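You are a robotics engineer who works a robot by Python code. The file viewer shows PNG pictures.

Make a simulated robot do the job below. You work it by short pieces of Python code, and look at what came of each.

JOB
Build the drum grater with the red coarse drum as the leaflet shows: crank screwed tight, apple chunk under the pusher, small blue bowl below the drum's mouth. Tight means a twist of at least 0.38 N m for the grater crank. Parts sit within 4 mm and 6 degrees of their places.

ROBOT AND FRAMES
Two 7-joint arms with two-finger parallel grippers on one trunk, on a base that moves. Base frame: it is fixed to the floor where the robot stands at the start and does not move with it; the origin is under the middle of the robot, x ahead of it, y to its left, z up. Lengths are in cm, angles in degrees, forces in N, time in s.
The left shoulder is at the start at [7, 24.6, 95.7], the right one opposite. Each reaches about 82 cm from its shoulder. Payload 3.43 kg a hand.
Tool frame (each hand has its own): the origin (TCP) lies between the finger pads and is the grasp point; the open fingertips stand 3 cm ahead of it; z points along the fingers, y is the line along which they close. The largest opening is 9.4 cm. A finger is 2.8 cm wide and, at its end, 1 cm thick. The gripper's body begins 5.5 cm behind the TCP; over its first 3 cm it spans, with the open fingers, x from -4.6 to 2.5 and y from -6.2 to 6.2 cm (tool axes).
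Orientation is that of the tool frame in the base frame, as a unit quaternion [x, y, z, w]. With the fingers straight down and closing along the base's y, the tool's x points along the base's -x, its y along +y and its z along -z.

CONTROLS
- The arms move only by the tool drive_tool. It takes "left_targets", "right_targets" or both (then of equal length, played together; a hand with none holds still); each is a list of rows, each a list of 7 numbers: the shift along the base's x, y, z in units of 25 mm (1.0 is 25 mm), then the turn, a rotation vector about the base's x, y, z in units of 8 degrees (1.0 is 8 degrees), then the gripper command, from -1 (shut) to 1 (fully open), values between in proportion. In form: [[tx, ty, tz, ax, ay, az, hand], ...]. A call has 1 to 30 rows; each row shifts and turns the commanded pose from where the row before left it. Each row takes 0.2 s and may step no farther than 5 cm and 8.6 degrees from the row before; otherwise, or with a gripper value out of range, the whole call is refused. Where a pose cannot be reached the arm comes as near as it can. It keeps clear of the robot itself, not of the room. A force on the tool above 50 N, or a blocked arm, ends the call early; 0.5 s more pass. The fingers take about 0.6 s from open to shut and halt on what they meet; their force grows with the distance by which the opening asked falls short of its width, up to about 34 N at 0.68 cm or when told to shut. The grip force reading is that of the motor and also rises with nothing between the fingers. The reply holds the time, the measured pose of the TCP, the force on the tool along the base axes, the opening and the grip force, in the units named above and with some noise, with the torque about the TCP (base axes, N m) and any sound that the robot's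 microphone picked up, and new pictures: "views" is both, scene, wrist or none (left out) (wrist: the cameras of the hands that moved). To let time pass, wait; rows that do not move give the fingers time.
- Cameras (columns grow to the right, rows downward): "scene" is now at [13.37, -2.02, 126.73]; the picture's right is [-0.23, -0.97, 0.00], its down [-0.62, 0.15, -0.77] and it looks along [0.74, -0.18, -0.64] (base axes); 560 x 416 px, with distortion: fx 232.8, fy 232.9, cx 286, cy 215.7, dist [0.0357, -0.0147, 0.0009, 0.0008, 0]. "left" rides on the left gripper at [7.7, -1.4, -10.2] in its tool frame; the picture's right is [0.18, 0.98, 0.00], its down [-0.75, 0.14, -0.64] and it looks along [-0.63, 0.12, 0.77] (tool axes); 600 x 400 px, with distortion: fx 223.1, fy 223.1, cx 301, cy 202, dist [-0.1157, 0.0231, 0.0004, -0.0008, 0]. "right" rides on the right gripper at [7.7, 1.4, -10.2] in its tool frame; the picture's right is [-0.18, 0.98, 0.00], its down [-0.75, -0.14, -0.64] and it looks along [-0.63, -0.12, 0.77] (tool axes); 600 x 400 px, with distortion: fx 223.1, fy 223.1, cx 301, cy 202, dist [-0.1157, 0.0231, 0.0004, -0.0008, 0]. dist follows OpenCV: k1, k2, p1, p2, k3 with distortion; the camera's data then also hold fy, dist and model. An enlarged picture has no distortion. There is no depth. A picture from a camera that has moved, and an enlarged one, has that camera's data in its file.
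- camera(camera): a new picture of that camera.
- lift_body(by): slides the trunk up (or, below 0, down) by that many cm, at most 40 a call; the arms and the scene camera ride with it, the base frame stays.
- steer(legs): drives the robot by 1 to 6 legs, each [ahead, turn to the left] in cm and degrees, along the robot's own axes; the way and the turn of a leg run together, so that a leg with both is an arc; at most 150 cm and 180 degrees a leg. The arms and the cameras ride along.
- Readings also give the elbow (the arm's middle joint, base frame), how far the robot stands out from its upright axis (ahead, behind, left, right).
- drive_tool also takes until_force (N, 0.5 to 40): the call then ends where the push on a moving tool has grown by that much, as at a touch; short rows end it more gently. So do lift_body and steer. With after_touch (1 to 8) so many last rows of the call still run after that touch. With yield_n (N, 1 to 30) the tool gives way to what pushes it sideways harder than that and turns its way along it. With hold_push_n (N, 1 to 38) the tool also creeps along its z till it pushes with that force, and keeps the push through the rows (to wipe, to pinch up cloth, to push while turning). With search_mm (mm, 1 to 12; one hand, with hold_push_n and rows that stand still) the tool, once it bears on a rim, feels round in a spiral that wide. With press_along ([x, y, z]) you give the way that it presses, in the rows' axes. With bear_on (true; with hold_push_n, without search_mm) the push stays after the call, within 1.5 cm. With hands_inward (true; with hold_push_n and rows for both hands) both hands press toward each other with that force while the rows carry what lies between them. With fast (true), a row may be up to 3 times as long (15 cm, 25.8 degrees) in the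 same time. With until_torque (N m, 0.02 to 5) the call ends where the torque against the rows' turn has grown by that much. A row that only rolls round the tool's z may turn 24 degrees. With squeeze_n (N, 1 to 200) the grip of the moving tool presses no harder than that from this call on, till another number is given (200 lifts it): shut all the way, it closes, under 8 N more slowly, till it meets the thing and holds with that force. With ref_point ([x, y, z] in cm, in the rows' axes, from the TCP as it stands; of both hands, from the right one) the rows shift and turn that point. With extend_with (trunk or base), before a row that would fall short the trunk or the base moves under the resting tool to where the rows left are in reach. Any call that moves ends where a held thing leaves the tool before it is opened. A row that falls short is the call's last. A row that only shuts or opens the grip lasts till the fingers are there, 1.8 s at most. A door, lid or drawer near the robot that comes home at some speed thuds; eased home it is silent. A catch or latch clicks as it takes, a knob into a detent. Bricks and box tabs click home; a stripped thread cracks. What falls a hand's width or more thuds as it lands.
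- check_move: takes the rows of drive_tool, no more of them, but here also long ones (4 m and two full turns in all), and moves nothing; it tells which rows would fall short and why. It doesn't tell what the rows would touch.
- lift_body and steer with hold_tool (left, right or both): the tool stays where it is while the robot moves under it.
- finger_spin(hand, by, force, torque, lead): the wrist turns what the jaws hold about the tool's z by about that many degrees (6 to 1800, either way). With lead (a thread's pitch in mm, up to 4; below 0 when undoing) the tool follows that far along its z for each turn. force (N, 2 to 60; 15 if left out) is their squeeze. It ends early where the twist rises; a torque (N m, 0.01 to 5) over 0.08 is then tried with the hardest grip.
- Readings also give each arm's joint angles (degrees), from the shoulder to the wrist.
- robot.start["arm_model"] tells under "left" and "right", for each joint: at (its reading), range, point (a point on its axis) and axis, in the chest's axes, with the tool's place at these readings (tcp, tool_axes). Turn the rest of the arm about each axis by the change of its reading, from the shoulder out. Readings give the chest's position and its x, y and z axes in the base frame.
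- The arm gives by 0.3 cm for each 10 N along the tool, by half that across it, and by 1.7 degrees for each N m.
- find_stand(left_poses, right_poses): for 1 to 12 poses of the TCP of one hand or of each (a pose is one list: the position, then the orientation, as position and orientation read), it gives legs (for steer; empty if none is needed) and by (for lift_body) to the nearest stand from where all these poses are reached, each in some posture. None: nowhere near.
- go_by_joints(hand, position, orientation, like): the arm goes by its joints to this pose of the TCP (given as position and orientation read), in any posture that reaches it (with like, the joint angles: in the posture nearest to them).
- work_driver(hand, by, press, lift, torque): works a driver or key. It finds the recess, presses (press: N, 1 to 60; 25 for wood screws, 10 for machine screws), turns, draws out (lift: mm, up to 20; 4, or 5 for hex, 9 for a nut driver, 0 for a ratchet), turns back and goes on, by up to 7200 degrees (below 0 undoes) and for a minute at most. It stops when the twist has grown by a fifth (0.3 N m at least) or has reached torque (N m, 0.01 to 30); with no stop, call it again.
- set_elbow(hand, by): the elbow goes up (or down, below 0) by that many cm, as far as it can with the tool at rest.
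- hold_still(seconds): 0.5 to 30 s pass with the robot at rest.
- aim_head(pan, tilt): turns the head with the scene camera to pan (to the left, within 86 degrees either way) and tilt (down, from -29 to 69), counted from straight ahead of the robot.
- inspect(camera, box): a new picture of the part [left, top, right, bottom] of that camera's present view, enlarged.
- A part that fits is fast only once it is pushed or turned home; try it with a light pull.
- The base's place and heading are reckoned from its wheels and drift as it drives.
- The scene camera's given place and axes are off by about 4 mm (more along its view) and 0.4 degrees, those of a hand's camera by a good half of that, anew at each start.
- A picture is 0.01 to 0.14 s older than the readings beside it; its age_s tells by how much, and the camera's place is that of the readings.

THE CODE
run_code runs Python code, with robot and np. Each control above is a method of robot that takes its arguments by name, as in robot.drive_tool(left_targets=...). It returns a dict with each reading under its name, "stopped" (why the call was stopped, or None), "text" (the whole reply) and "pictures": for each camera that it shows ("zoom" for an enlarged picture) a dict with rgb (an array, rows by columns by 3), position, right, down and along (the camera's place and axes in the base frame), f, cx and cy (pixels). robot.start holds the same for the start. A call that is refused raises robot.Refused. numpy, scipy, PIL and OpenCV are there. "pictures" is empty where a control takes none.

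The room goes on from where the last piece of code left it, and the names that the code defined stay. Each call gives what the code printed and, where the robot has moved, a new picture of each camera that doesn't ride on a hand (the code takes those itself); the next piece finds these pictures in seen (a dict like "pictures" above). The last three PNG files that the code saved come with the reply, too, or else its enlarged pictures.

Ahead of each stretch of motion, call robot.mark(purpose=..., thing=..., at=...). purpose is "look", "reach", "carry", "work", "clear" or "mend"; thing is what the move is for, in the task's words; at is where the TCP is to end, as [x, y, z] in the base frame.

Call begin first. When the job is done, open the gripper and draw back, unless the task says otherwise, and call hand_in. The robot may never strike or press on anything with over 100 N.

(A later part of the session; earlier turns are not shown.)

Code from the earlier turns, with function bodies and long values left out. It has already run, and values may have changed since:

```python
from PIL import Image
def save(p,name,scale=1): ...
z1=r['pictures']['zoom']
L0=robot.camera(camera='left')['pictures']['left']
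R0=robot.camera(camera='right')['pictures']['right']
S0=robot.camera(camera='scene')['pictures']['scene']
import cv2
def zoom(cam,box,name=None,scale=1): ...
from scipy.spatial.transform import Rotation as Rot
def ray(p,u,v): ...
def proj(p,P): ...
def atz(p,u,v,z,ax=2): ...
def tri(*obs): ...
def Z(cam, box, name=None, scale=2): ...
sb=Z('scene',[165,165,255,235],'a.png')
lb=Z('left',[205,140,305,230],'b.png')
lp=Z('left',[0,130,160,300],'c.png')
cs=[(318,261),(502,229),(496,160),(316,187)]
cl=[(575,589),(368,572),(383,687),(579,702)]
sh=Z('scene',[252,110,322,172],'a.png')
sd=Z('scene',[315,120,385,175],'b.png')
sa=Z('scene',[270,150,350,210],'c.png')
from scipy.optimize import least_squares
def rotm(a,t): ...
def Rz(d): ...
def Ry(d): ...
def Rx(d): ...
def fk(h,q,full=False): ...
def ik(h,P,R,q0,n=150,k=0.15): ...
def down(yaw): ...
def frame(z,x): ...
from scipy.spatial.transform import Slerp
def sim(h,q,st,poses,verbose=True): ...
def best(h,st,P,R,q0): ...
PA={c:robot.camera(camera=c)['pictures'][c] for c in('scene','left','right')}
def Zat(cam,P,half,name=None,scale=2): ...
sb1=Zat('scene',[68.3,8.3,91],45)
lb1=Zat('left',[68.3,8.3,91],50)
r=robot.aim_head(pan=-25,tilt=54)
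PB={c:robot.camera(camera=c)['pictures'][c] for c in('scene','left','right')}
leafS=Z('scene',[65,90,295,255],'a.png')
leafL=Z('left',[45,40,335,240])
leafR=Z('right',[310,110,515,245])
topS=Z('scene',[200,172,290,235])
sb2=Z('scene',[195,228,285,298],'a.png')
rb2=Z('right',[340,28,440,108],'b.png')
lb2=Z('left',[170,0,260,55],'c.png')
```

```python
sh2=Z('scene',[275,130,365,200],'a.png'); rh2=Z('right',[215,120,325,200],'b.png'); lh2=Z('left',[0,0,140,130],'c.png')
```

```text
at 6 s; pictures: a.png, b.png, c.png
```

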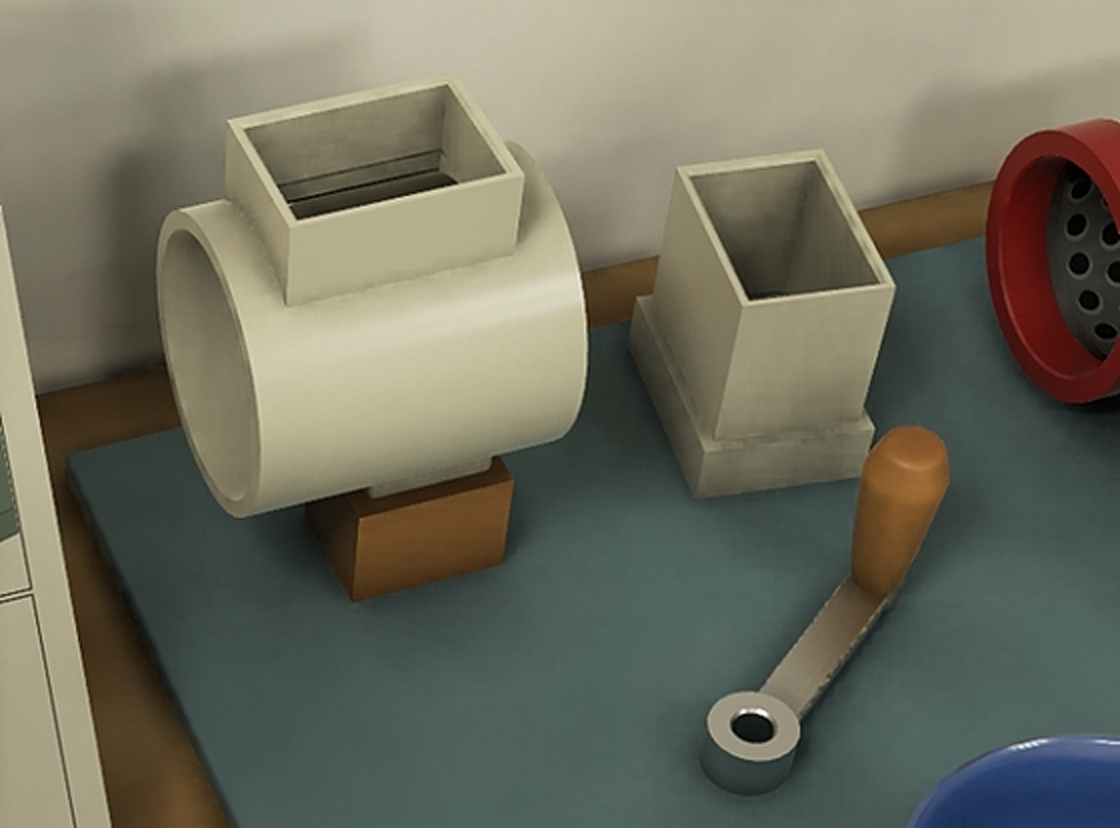

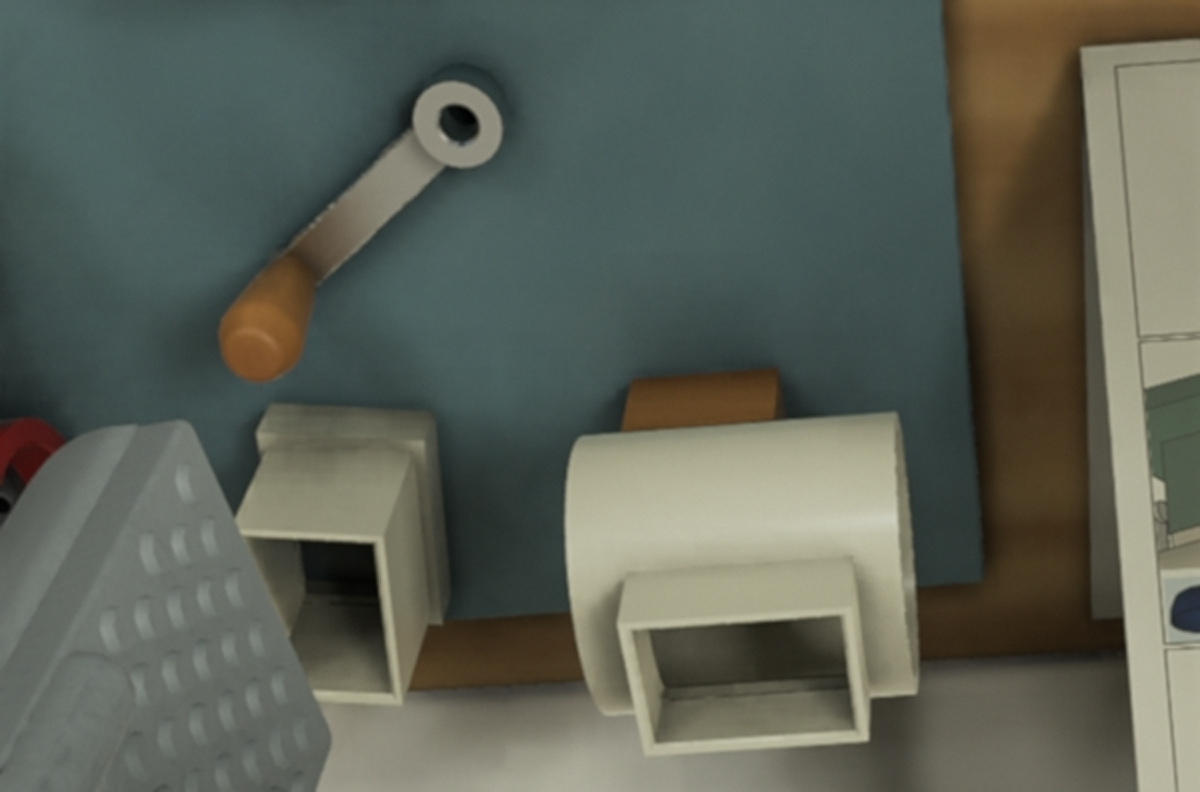

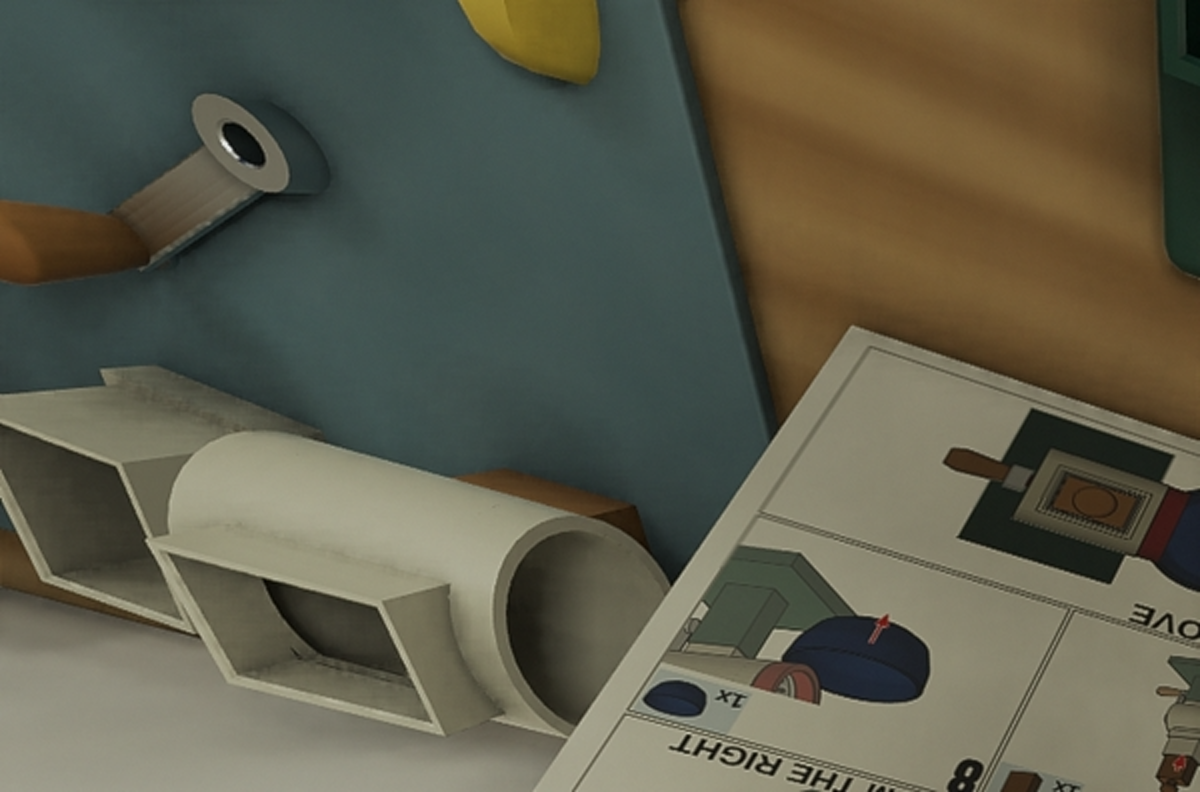

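```python
def tag(p,cam,ep=1): p['cam']=cam;p['ep']=ep;return p
for p in (S0,sb,sh,sd,sa,z1,PA['scene'],sb1): tag(p,'scene',0)
for p in (L0,lb,lp,PA['left'],lb1): tag(p,'left',0)
for p in (R0,PA['right']): tag(p,'right',0)
for p in (PB['scene'],leafS,topS,sb2,sh2): tag(p,'scene')
for p in (PB['left'],leafL,lb2,lh2): tag(p,'left')
for p in (PB['right'],leafR,rb2,rh2): tag(p,'right')
_Z=Z
def Z(cam,box,name=None,scale=2): return tag(_Z(cam,box,name,scale),cam)
def cam(c,name=None):
    p=tag(dict(robot.camera(camera=c)['pictures'][c]),c)
    if name: save(p,name,2)
    return p
OBS=[]
def ob(p,sig=None,**k):
    for n,uv in k.items(): OBS.append((p,n,np.array(uv,float),sig or max(1.5/p['f'],0.0007) if p['f']>300 else 0.5/p['f']))
ob(sb,cNL=cs[0],cNR=cs[1],cFR=cs[2],cFL=cs[3]);ob(lb,cNL=cl[0],cNR=cl[1],cFR=cl[2],cFL=cl[3])
ob(sb2,cNL=(356,309),cNR=(555,253),cFR=(527,124));ob(rb2,cNL=(755,419),cNR=(595,432),cFR=(571,571),cFL=(724,561));ob(lb2,cFL=(582,207),cFR=(280,89))
ob(sh,hNL=(279,186),hNR=(510,161),hFR=(457,107),hFL=(235,132),kNL=(765,377),kNR=(916,366),kFR=(861,288),kFL=(717,297),hub=(770,730),bNL=(391,672),bNR=(546,649),btNL=(387,563),btNR=(545,541),knob=(927,478))
ob(lp,kNL=(541,601),kNR=(453,591),kFR=(498,648),kFL=(578,657),hub=(583,414),hNR=(584,718))
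ob(sh2,hNL=(291,226),hNR=(525,174),hFR=(453,76),hFL=(227,122),kNL=(744,306),kNR=(895,287),kFR=(821,150),kFL=(678,168),hub=(753,725),bNL=(354,602),bNR=(504,562),btNL=(358,520),btNR=(514,480),knob=(912,446))
ob(rh2,hNL=(857,605),hNR=(617,621),hFR=(644,755),hFL=(870,741),kNL=(385,536),kFL=(401,703),hub=(458,124),bNL=(779,369),bNR=(630,380),knob=(256,353),lBR=(1081,47),lfBR=(1116,67))
ob(lh2,hNL=(385,601),hNR=(146,539),hFR=(228,683),hFL=(445,736),kNL=(121,462),kFR=(42,582),hub=(241,143),lBR=(853,325),lfBR=(870,346))
ob(leafS,lBR=(1064,595),lBL=(326,789),lfBR=(1048,587),lfBL=(338,773),lfTL=(86,277),lfTR=(962,119))
ob(PB['right'],lBL=(939/2,236/2),mNL=(596/2,90/2),mNR=(246/2,144/2),tNL=(1008/2,39/2),tNR=(55/2,131/2))
ob(PB['scene'],mNL=(643/2,517/2),mNR=(916/2,429/2),tNL=(249/2,682/2),tNR=(1074/2,412/2))
ob(PB['left'],lBL=(647/2,207/2),lfTL=(607/2,431/2),lfTR=(134/2,323/2))
CAL={c:np.zeros(6) for c in('scene','left','right')};EP=np.zeros(3);PO={}
def key(p): return (p['cam'],)+tuple(np.round(p['position'],2))+tuple(np.round(p['right'],3))
def corr(p,CAL_=None,EP_=None,PO_=None):
    c=(CAL_ or CAL)[p['cam']]+(PO if PO_ is None else PO_).get(key(p),0);e=EP if EP_ is None else EP_
    R=np.stack([p['right'],p['down'],p['along']],1)
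    pos=p['position']+R@c[:3];R=R@cv2.Rodrigues(np.radians(c[3:]))[0]
    if p['ep']==0:
        Q=Rz(e[2]);pos=Q@pos+[e[0],e[1],0];R=Q@R
    q=dict(p);q.update(position=pos,right=R[:,0],down=R[:,1],along=R[:,2]);return q
PT={}
FLAT=[('cNL','cNR','cFR','cFL'),('hNL','hNR','hFR','hFL'),('kNL','kNR','kFR','kFL'),('mNL','mNR','bNL','bNR'),('tNL','tNR'),('lBR','lBL')]
def BA(show=True):
    global CAL,EP,PO
    from scipy.sparse import lil_matrix
    byn={}
    for p,n,uv,s in OBS: byn.setdefault(n,[]).append((p,uv))
    names=[n for n in byn if len({key(p) for p,_ in byn[n]})>1];ix={n:i for i,n in enumerate(names)}
    X0=np.array([tri(*[(corr(p),*uv) for p,uv in byn[n]])[0] for n in names])
    G={}
    for p,n,uv,s in OBS:
        if n in ix: g=G.setdefault(id(p),[p,[],[],[]]);g[1].append(ix[n]);g[2].append(uv);g[3].append(s*p['f'])
    G=[(p,np.array(i),np.array(uv),np.array(s)[:,None]) for p,i,uv,s in G.values()]
    ks=list({key(g[0]) for g in G});nk_=len(ks);o=21+6*nk_
    def un(x): return {c:x[6*i:6*i+6] for i,c in enumerate(('scene','left','right'))},x[18:21],{k:x[21+6*i:27+6*i] for i,k in enumerate(ks)},x[o:].reshape(-1,3)
    pr=np.r_[[.3,.3,.5,.3,.3,.3],[.17,.17,.25,.17,.17,.17]*2,[1,1,1],[.05,.05,.05,.06,.06,.06]*nk_]
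    def f(x):
        C,E,P,X=un(x);res=[x[:o]/pr]
        for p,i,uv,s in G: res.append(((proj(corr(p,C,E,P),X[i])-uv)/s).ravel())
        for fl in FLAT:
            z=X[[ix[n] for n in fl if n in ix],2];res.append((z-z.mean())/0.05)
        return np.concatenate(res)
    x0=np.r_[np.concatenate([CAL[c] for c in('scene','left','right')]),EP,np.concatenate([PO.get(k,np.zeros(6)) for k in ks]),X0.ravel()]
    s=least_squares(f,x0,loss='soft_l1',f_scale=2,max_nfev=12)
    CAL,EP,PO,X=un(s.x);sd_=np.sqrt(np.diag(np.linalg.inv(s.jac.T@s.jac)))
    for n in names: PT[n]=X[ix[n]]
    print('rms',np.sqrt(np.mean(s.fun**2)),CAL,EP,'sd',sd_[:18])
    if show:
        for n in names:
            if not n.startswith('_'): print(n,PT[n],sd_[o+3*ix[n]:o+3*ix[n]+3])
    for p,i,uv,sg in G:
        e=np.abs((proj(corr(p),X[i])-uv)/sg).max(1)
        for j in np.where(e>3.5)[0]: print('outlier',p['cam'],names[i[j]],round(e[j],1))
BA()
```

```text
rms 0.9995690944113285 {'scene': array([-0.4 ,  0.09, -0.58,  0.01,  0.13, -0.12]), 'left': array([-0.29,  0.04,  0.  , -0.2 ,  0.13, -0.19]), 'right': array([-0.34, -0.2 ,  0.32,  0.15, -0.15, -0.08])} [ 0.14 -0.09 -0.04] sd [0.21 0.18 0.23 0.15 0.15 0.13 0.2  0.13 0.2  0.14 0.14 0.13 0.21 0.16 0.2  0.15 0.14 0.12]
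cNL [66.21 10.1  95.25] [0.17 0.19 0.33]
cNR [66.5   6.34 95.27] [0.17 0.19 0.33]
cFR [69.48  6.54 95.27] [0.17 0.19 0.33]
cFL [69.18 10.32 95.27] [0.17 0.19 0.33]
hNL [ 90.8  -13.5  100.62] [0.24 0.25 0.32]
hNR [ 91.39 -19.56 100.59] [0.24 0.27 0.32]
hFR [ 95.69 -19.15 100.61] [0.26 0.27 0.33]
hFL [ 95.11 -13.15 100.62] [0.26 0.25 0.32]
kNL [ 93.33 -27.15  93.61] [0.26 0.32 0.37]
kNR [ 93.23 -31.47  93.57] [0.28 0.34 0.37]
kFR [ 99.18 -31.78  93.59] [0.3  0.35 0.37]
kFL [ 99.35 -27.52  93.6 ] [0.3  0.32 0.37]
hub [ 83.29 -24.59  88.44] [0.22 0.3  0.38]
bNL [ 91.4  -16.12  87.05] [0.26 0.27 0.41]
bNR [ 91.84 -20.66  87.07] [0.26 0.29 0.41]
btNL [ 91.25 -16.04  90.3 ] [0.3  0.27 0.4 ]
btNR [ 91.81 -20.59  90.22] [0.31 0.29 0.4 ]
knob [ 88.19 -30.11  92.56] [0.25 0.33 0.37]
lBR [81.54 -7.37 86.98] [0.21 0.25 0.41]
lfBR [81.91 -6.55 87.36] [0.21 0.23 0.39]
lBL [77.92 34.11 87.06] [0.22 0.29 0.41]
lfTL [ 92.56  35.18 109.22] [0.47 0.34 0.41]
lfTR [ 95.21  -5.48 109.89] [0.29 0.24 0.3 ]
mNL [ 63.34 -13.09  86.76] [0.21 0.26 0.43]
mNR [ 67.5  -56.38  87.18] [0.25 0.54 0.42]
tNL [55.7  32.44 86.95] [0.21 0.37 0.5 ]
tNR [ 65.27 -82.01  86.41] [0.3  0.86 0.54]
outlier right lBR 3.6
outlier scene tNL 3.6
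at 6 s; pictures: none, as the robot has not moved
```

```python
o_=PT['lfTL'].copy();e1=PT['lfTR']-o_;e1/=np.linalg.norm(e1);e2=PT['lfBR']-PT['lfTR'];e2-=e1*(e2@e1);e2/=np.linalg.norm(e2)
LO=o_-e1*2-e2*6;PPC=16
def rect(p,O,a,b,w,h,ppc):
    uu,vv=np.meshgrid(np.arange(int(w*ppc))/ppc,np.arange(int(h*ppc))/ppc)
    X=np.array(O)+uu.reshape(-1,1)*a+vv.reshape(-1,1)*b
    m=proj(p,X);m[(X-p['position'])@p['along']<1]=-10
    m=m.astype(np.float32).reshape(uu.shape+(2,))
    return cv2.remap(p['rgb'],m[...,0],m[...,1],cv2.INTER_CUBIC)
def gr(im): return cv2.GaussianBlur(cv2.cvtColor(im,cv2.COLOR_RGB2GRAY).astype(np.float32),(0,0),2.0)
REF=rect(corr(leafS),LO,e1,e2,45,34,PPC);GREF=gr(REF)
mask=np.zeros(GREF.shape,np.uint8);mask[int(3.3*PPC):int(30.5*PPC),int(3.2*PPC):int(41.5*PPC)]=255
FE=cv2.goodFeaturesToTrack(GREF,30,0.03,4*PPC,mask=mask,blockSize=25).reshape(-1,2).astype(int)
def leaf(p,thr=0.93):
    q=corr(p);g=gr(rect(q,LO,e1,e2,45,34,PPC));g=np.pad(g,40);h=24;s=12;n=0
    for i,(u,v) in enumerate(FE):
        T=GREF[v-h:v+h+1,u-h:u+h+1];I=g[40+v-h-s:40+v+h+s+1,40+u-h-s:40+u+h+s+1]
        M=cv2.matchTemplate(I,T,cv2.TM_CCOEFF_NORMED);j,k=np.unravel_index(M.argmax(),M.shape)
        if M[j,k]<thr or min(j,k)==0 or max(j,k)==2*s: continue
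        du=k-s+.5*(M[j,k-1]-M[j,k+1])/(M[j,k-1]-2*M[j,k]+M[j,k+1]);dv=j-s+.5*(M[j-1,k]-M[j+1,k])/(M[j-1,k]-2*M[j,k]+M[j+1,k])
        uv=proj(q,LO+e1*(u+du)/PPC+e2*(v+dv)/PPC)[0]
        OBS.append((p,f'_l{i}',uv,0.0008));n+=1
    return n
print([leaf(p) for p in (leafS,leafL,leafR,z1,PA['scene'],PA['left'],PA['right'],R0)])
OBS[:]=[o for o in OBS if o[1] not in('tNL','tNR')];FLAT=[f for f in FLAT if f[0]!='tNL']
BA()
v=REF.copy()
for u,w in FE: cv2.circle(v,(int(u),int(w)),4,(255,0,0),1)
Image.fromarray(v).save('a.png')
o2=PT['lfTL'].copy();f1=PT['lfTR']-o2;f1/=np.linalg.norm(f1);f2=PT['lfBR']-PT['lfTR'];f2-=f1*(f2@f1);f2/=np.linalg.norm(f2)
Image.fromarray(rect(corr(topS),o2+f1*23+f2*17,f1,f2,16,9.5,75)).save('b.png')
```

```text
[30, 25, 20, 21, 24, 8, 4, 7]
rms 0.49771431068529176 {'scene': array([-0.47, -0.1 , -0.89, -0.12,  0.07, -0.08]), 'left': array([-0.02,  0.2 , -0.09, -0.38,  0.18, -0.05]), 'right': array([-0.12, -0.2 ,  0.23,  0.1 , -0.12,  0.02])} [ 0.05 -0.15  0.1 ] sd [0.15 0.16 0.18 0.12 0.12 0.11 0.13 0.14 0.18 0.11 0.12 0.11 0.14 0.15 0.18 0.11 0.11 0.1 ]
cNL [66.25 10.4  95.37] [0.16 0.15 0.24]
cNR [66.53  6.63 95.4 ] [0.16 0.15 0.24]
cFR [69.53  6.84 95.39] [0.16 0.15 0.24]
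cFL [69.23 10.64 95.39] [0.16 0.15 0.24]
hNL [ 90.78 -13.23 100.8 ] [0.21 0.18 0.25]
hNR [ 91.35 -19.29 100.78] [0.21 0.19 0.25]
hFR [ 95.65 -18.88 100.79] [0.22 0.19 0.25]
hFL [ 95.08 -12.89 100.8 ] [0.22 0.18 0.25]
kNL [ 93.27 -26.84  93.81] [0.23 0.22 0.28]
kNR [ 93.07 -31.13  93.8 ] [0.25 0.24 0.28]
kFR [ 99.1  -31.47  93.79] [0.25 0.24 0.28]
kFL [ 99.25 -27.21  93.81] [0.25 0.23 0.28]
hub [ 83.29 -24.31  88.57] [0.2  0.21 0.28]
bNL [ 91.39 -15.84  87.2 ] [0.23 0.2  0.3 ]
bNR [ 91.83 -20.38  87.2 ] [0.23 0.21 0.3 ]
btNL [ 91.14 -15.75  90.52] [0.28 0.2  0.3 ]
btNR [ 91.69 -20.29  90.45] [0.28 0.21 0.31]
knob [ 88.05 -29.76  92.84] [0.22 0.23 0.28]
lBR [81.68 -7.17 86.76] [0.19 0.18 0.29]
lfBR [81.95 -6.24 87.47] [0.19 0.17 0.29]
lBL [78.23 34.75 86.78] [0.2  0.22 0.29]
lfTL [ 92.2   35.22 109.8 ] [0.33 0.25 0.3 ]
lfTR [ 95.13  -5.21 110.15] [0.25 0.18 0.25]
mNL [ 63.33 -12.81  87.21] [0.19 0.19 0.3 ]
mNR [ 67.43 -56.01  87.2 ] [0.23 0.36 0.3 ]
at 6 s; pictures: a.png, b.png
```

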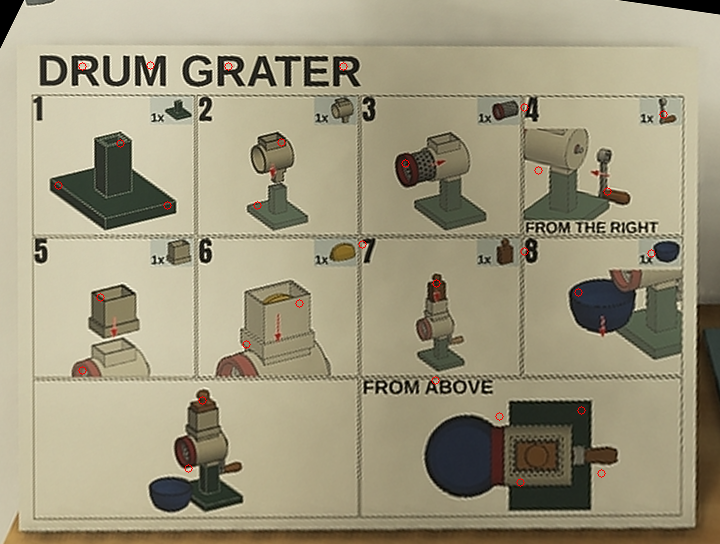

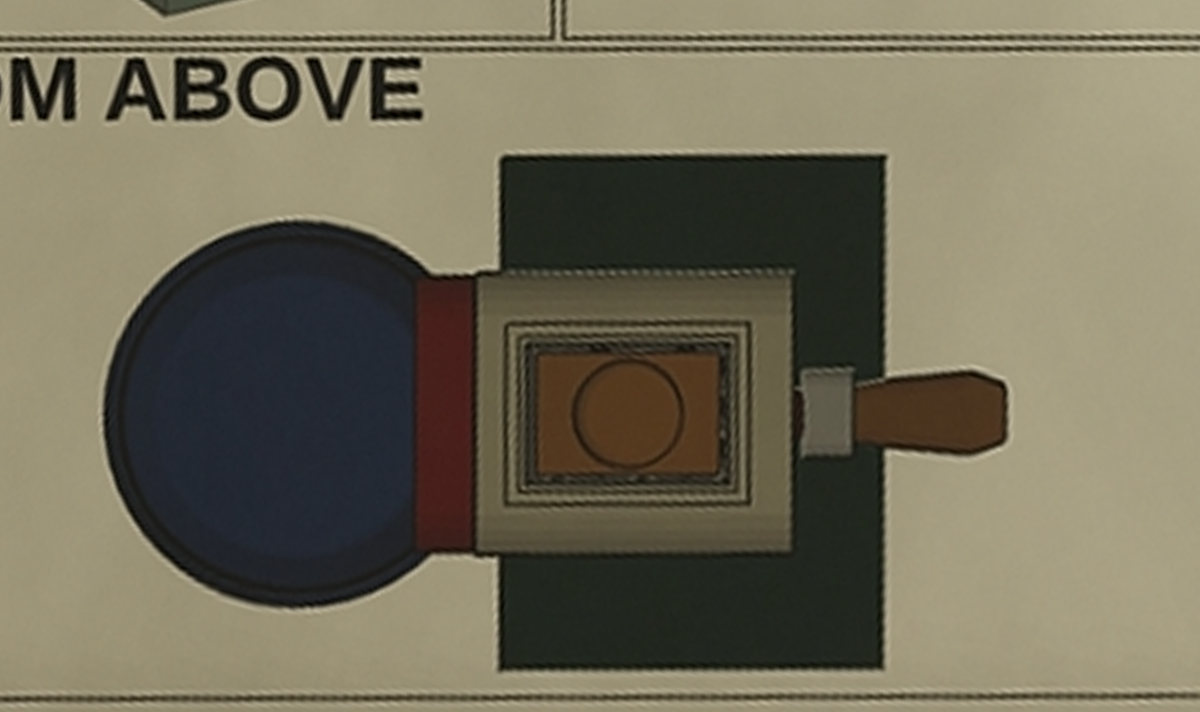

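```python
for i in range(2):
    x=robot.camera(camera='right');print(list(x.keys()),x['pictures']['right']['position'])
LAST=dict(r)
print([k for k in r])
def pose(h,r_=None):
    r_=r_ or LAST
    return np.array(r_[h+'_position'],float),Rot.from_quat(r_[h+'_orientation']).as_matrix()
CMD={h:pose(h) for h in('left','right')};GR={'left':1.0,'right':1.0}
def g_(w): return float(np.clip(w/9.4*2-1,-1,1))
def path(h,wps,v=4.0,w=7.5,n=None,blend=3.0):
    # wps: list of (P,R,grip); None keeps the value. Rounded corners, eased start and end.
    P,R=CMD[h];g=GR[h];Ps=[P];Rs=[R];gs=[g]
    for wp in wps:
        wp=list(wp)+[None]*(3-len(wp))
        Ps.append(np.array(wp[0],float) if wp[0] is not None else Ps[-1]);Rs.append(wp[1] if wp[1] is not None else Rs[-1]);gs.append(wp[2] if wp[2] is not None else gs[-1])
    Ps=np.array(Ps);RR=Rot.from_matrix(np.array(Rs))
    c=[max(np.linalg.norm(Ps[i+1]-Ps[i])/v,np.degrees((RR[i+1]*RR[i].inv()).magnitude())/w,1e-3) for i in range(len(Ps)-1)]
    T=np.r_[0,np.cumsum(c)];N=max(int(np.ceil(T[-1]+(2 if T[-1]>2 else 0.5))),n or 1)
    sp=np.minimum(1,np.minimum(np.arange(1,N+1),np.arange(N,0,-1))/3);t=np.minimum(np.cumsum(sp)/sp.sum()*T[-1],T[-1])
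    sl=Slerp(T,RR);out=[]
    for ti in t:
        hw=min(blend/v,ti,T[-1]-ti);tt=np.clip(ti+np.linspace(-hw,hw,9),0,T[-1])
        out.append((np.array([np.interp(tt,T,Ps[:,k]).mean() for k in range(3)]),sl(tt).mean().as_matrix(),float(np.interp(ti,T,gs))))
    return out
def rows(h,ps):
    P,R=CMD[h];o=[]
    for p,r_,g in ps:
        o.append([float(x) for x in np.r_[(p-P)/2.5,np.degrees(Rot.from_matrix(r_@R.T).as_rotvec())/8,g]]);P,R=p,r_
    return o
def chk(**k): print(robot.check_move(**{h+'_targets':rows(h,ps) for h,ps in k.items()})['text'])
def brief(hs):
    r=LAST
    known=('time','left_','right_','trunk','robot x','stands','chest','head')
    print('t',r['time'],'stopped:',r['stopped'],[l for l in r['text'].split('\n') if not l.startswith(known)])
    for h in hs:
        P,R=pose(h)
        print(' ',h,P,'err',P-CMD[h][0],np.degrees(Rot.from_matrix(R@CMD[h][1].T).as_rotvec()),'F',r[h+'_contact_force'],'T',r[h+'_wrist_torque'],'open',r[h+'_opening'],r[h+'_grasp_force'],'q',np.round(r[h+'_joint angles']),'el',r[h+'_elbow'])
def run(left=None,right=None,**kw):
    global LAST
    k={h:list(ps) for h,ps in (('left',left),('right',right)) if ps}
    N=max(len(ps) for ps in k.values())
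    for ps in k.values(): ps+= [ps[-1]]*(N-len(ps))
    for i in range(0,N,30):
        part={h:ps[i:i+30] for h,ps in k.items()}
        LAST=robot.drive_tool(**{h+'_targets':rows(h,ps) for h,ps in part.items()},**kw)
        for h,ps in part.items(): CMD[h]=ps[-1][:2];GR[h]=ps[-1][2]
        brief(k)
        if LAST['stopped'] or any(x in kw for x in('hold_push_n','yield_n')):
            for h in k: CMD[h]=pose(h)
        if LAST['stopped']: break
    return LAST
def still(h,n=1,g=None): return [(CMD[h][0],CMD[h][1],GR[h] if g is None else g)]*n
def yaw4(n):
    a,b,c,d=[PT[n+s] for s in('NL','NR','FR','FL')]
    v=(a-b)+(d-c);u=(d-a)+(c-b)
    return np.degrees(np.arctan2(-v[0],v[1])),np.degrees(np.arctan2(u[1],u[0])),np.linalg.norm(v)/2,np.linalg.norm(u)/2,(a+b+c+d)/4
for n in 'chk': print(n,yaw4(n))
e=[atz(corr(sb2),u,v,88.2) for u,v in[(250,171),(650,64),(225,205),(311,740),(684,82),(827,595)]]
print(e,[np.degrees(np.arctan2(*(e[i+1]-e[i])[1::-1]))%90 for i in(0,2,4)])
print('furniture left',atz(corr(L0),910/2,308/2,0),atz(corr(L0),1135/2,2/2,0))
NK=yaw4('h')[4]
p1=path('right',[(NK+[-2,0.3,12],down(5.2),1),(NK+[0,0,7],None,1)]);print(len(p1));chk(right=p1)
```

```text
['stopped', 'text', 'taken', 'pictures'] [ 60.14 -11.89 145.96]
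['stopped', 'text', 'taken', 'pictures'] [ 60.14 -11.89 145.96]
['stopped', 'text', 'time', 'left_position', 'left_orientation', 'left_contact_force', 'left_wrist_torque', 'left_opening', 'left_grasp_force', 'left_joint angles', 'left_elbow', 'right_position', 'right_orientation', 'right_contact_force', 'right_wrist_torque', 'right_opening', 'right_grasp_force', 'right_joint angles', 'right_elbow', 'trunk travel left (down, up)', 'robot x, y, heading', 'stands out', 'chest position', 'chest axes', 'head pan, tilt', 'pictures']
c (np.float64(4.393557211096126), np.float64(4.276643768783356), np.float64(3.794708707983641), np.float64(3.000712211019643), array([67.89,  8.63, 95.39]))
h (np.float64(5.391294965198041), np.float64(5.037040653327071), np.float64(6.046975174098236), np.float64(4.31690959101456), array([ 93.22, -16.07, 100.79]))
k (np.float64(-2.2806017016592235), np.float64(-3.3783012296178287), np.float64(4.278365599125882), np.float64(6.014554346034351), array([ 96.17, -29.16,  93.8 ]))
[array([74.28, 13.61, 88.2 ]), array([74.94,  4.51, 88.2 ]), array([73.54, 14.21, 88.2 ]), array([61.04, 13.26, 88.2 ]), array([74.28,  3.83, 88.2 ]), array([61.53,  2.86, 88.2 ])] [np.float64(4.140903855339445), np.float64(4.350846529828971), np.float64(4.331893136432939)]
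furniture left [ 85.2  122.86  -0.  ] [  6.62 127.39  -0.  ]
12
every row is in reach
at 6 s; pictures: scene
```

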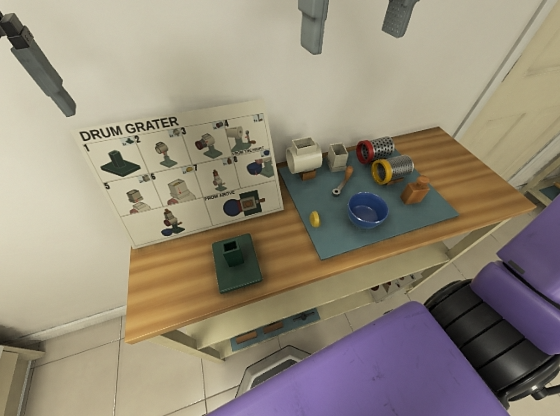

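```python
sd2=Z('scene',[345,128,445,210],'a.png'); rd2=Z('right',[140,88,250,198],'b.png')
sa2=Z('scene',[300,178,400,250],'c.png'); ra2=Z('right',[195,55,310,135])
```

```text
at 6 s; pictures: a.png, b.png, c.png
```

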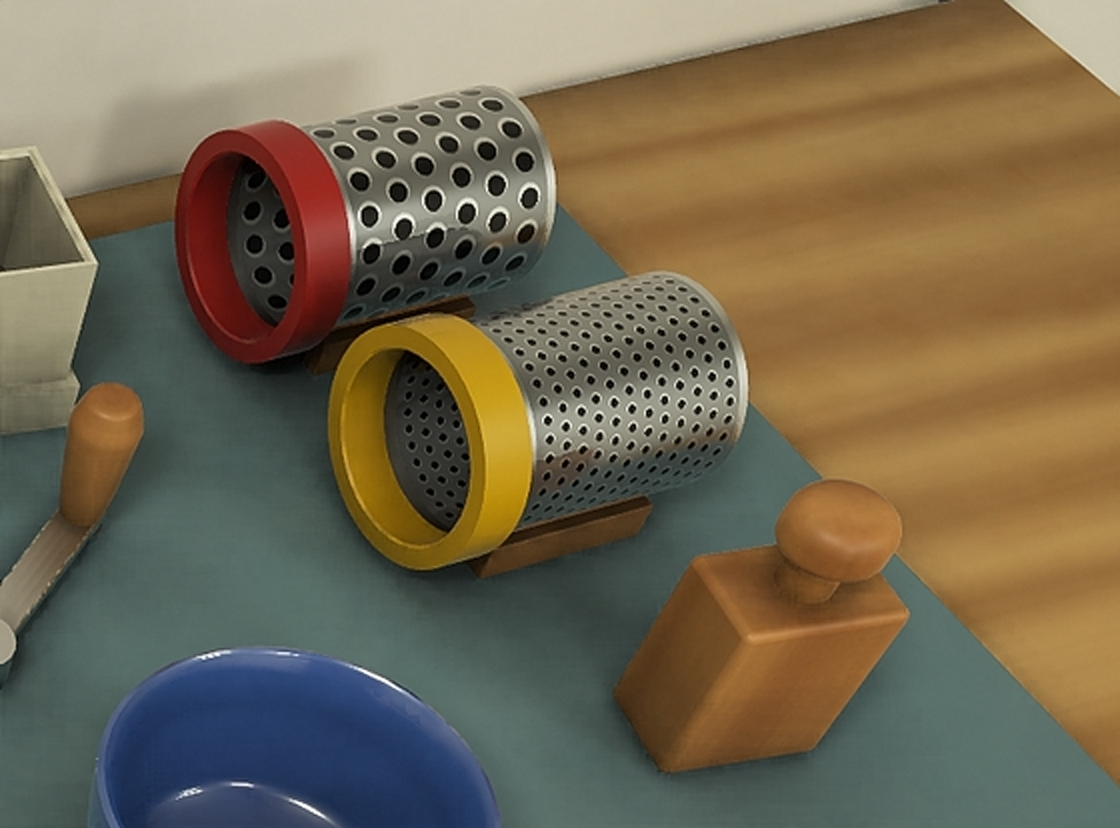

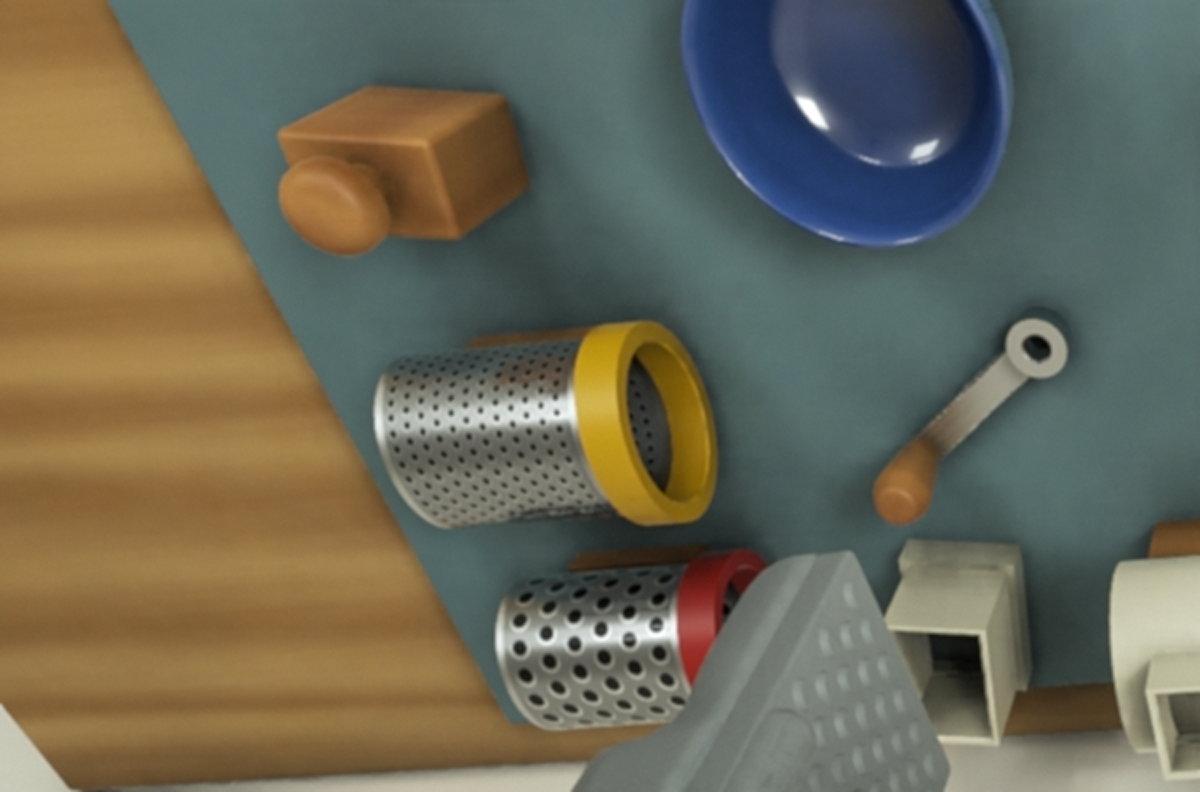

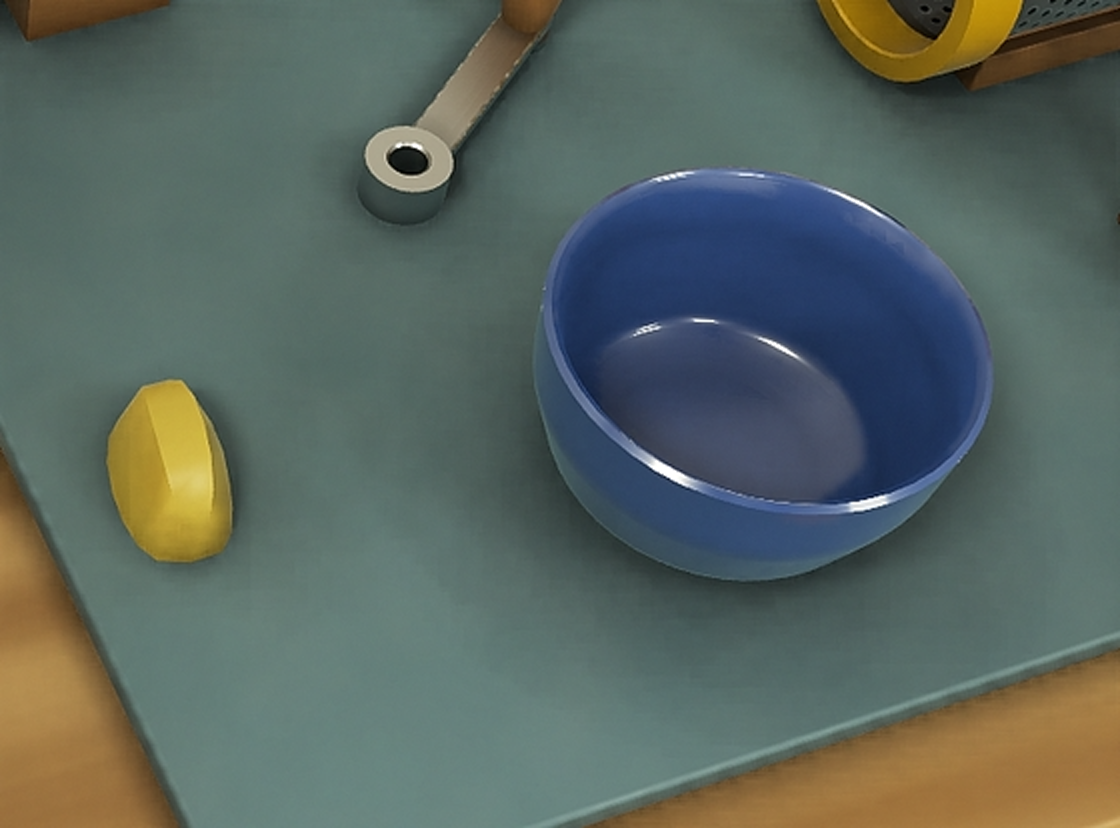

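```python
robot.mark(purpose='reach',thing='grater housing',at=[float(x) for x in NK+[0,0,1.5]])
run(right=p1)
R3=cam('right','a.png'); rh3=Zat('right',NK-[0,0,2],110,'b.png'); save(ra2,'c.png')
```

```text
t 9.1 stopped: None ["right joints allow a turn about the tool's z of: [150.0, -270.0]"]
  right [ 93.17 -16.21 107.64] err [-0.05 -0.14 -0.15] [-0.11 -0.01  0.3 ] F [-0.2, -0.4, 0.1] T [-0.01, -0.01, -0.02] open 9.39 0.1 q [ 113.   42.   75.   67.  -33. -121.   71.] el [64.29, -32.7, 121.27]
at 9 s; pictures: scene, a.png, b.png, c.png
```

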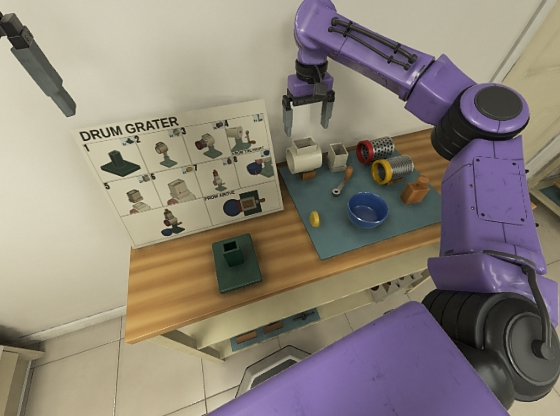

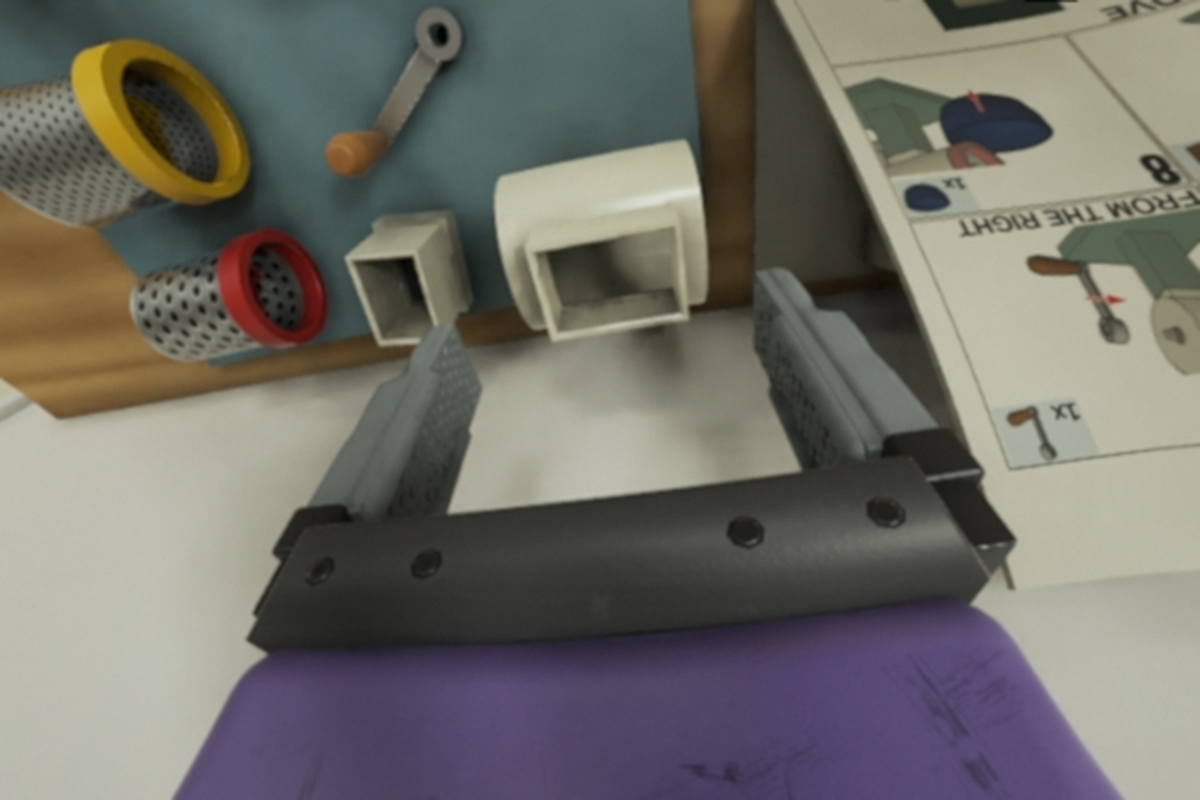

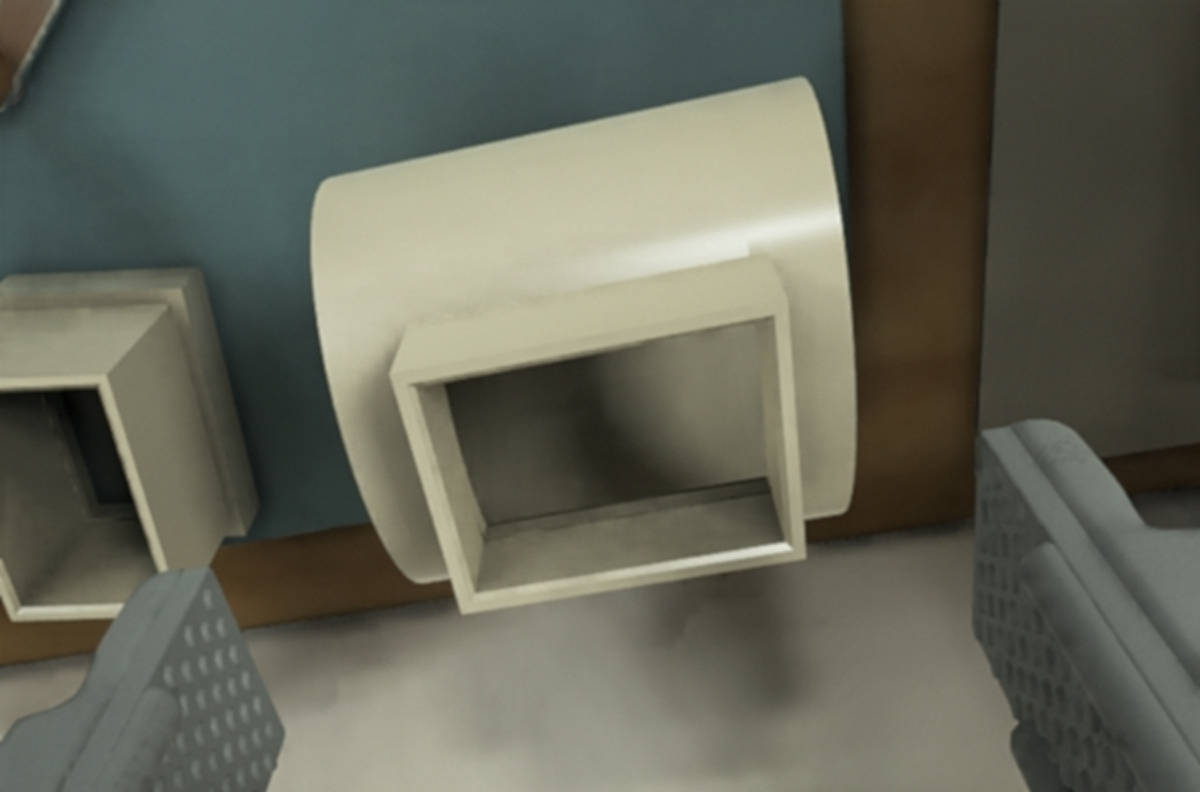

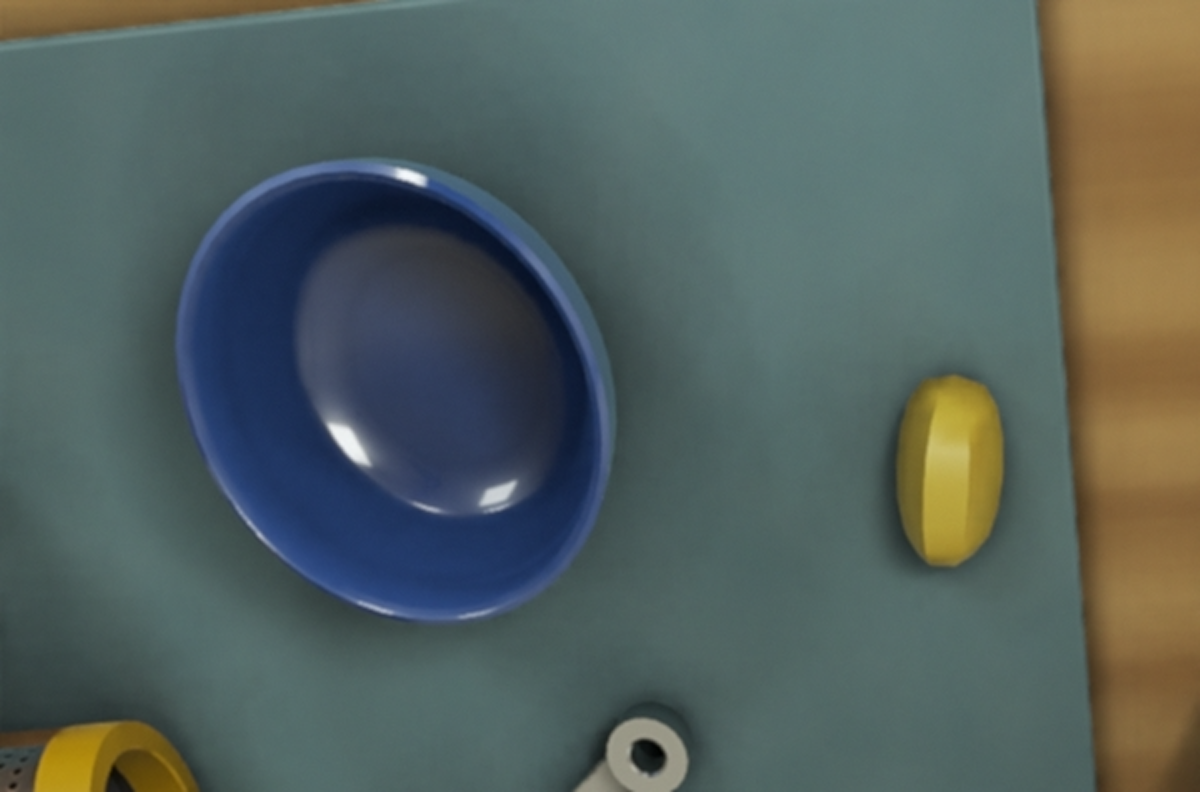

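```python
ob(rh3,sig=0.002,hNL=(788,300),hNR=(390,374),hFR=(463,614),hFL=(806,558),kNL=(109,374),kFR=(11,619))
ob(R3,hub=(439/2,34/2),lfTR=(1009/2,468/2),kNR=(345/2,256/2),knob=(346/2,156/2))
print(leaf(R3));BA(False)
for n in 'chk': print(n,yaw4(n))
rd3=Z('right',[50,90,240,200],'b.png');rc3=Z('right',[140,0,280,100])
sg3=Z('scene',[260,55,360,145])
def over(p,polys,name,col=(255,0,0),closed=False,r=2):
    im=p['rgb'].copy();q=corr(p)
    for P in polys:
        uv=proj(q,P)
        if len(uv)==1: cv2.circle(im,tuple(np.round(uv[0]*16).astype(int)),r*16,col,1,cv2.LINE_AA,4)
        else: cv2.polylines(im,[np.round(uv*16).astype(np.int32)],closed,col,1,cv2.LINE_AA,4)
    Image.fromarray(im).save(name)
def fing(h):
    P,R=pose(h);w=LAST[h+'_opening']/2
    return [P+np.array([[1.4,s*w,-3],[1.4,s*w,3],[-1.4,s*w,3],[-1.4,s*w,-3]])@R.T for s in(1,-1)]
over(rh3,fing('right'),'a.png');over(sg3,fing('right')+[[rh3['position']]],'c.png')
P,R=pose('right');print(R.T@(rh3['position']-P))
```

```text
3
rms 0.5516974166122829 {'scene': array([-0.48, -0.09, -0.88, -0.19,  0.04, -0.07]), 'left': array([ 0.01,  0.18, -0.07, -0.32,  0.21, -0.02]), 'right': array([-0.14, -0.15,  0.29,  0.22, -0.07,  0.03])} [ 0.01 -0.14  0.1 ] sd [0.15 0.16 0.18 0.1  0.1  0.1  0.13 0.13 0.18 0.09 0.1  0.1  0.13 0.13 0.18 0.08 0.08 0.1 ]
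outlier right knob 5.0
c (np.float64(4.40506065055447), np.float64(4.2721129662388275), np.float64(3.7946634594031248), np.float64(2.995938329478369), array([67.8 ,  8.68, 95.34]))
h (np.float64(5.313862039124889), np.float64(5.300443846537584), np.float64(6.0326680117121185), np.float64(4.300899250260185), array([ 93.14, -16.02, 100.69]))
k (np.float64(-2.644905795476498), np.float64(-3.3829570193506515), np.float64(4.280865886598584), np.float64(6.012864229575298), array([ 96.05, -29.09,  93.71]))
[  7.76   1.49 -10.31]
at 9 s; pictures: b.png, a.png, c.png
```

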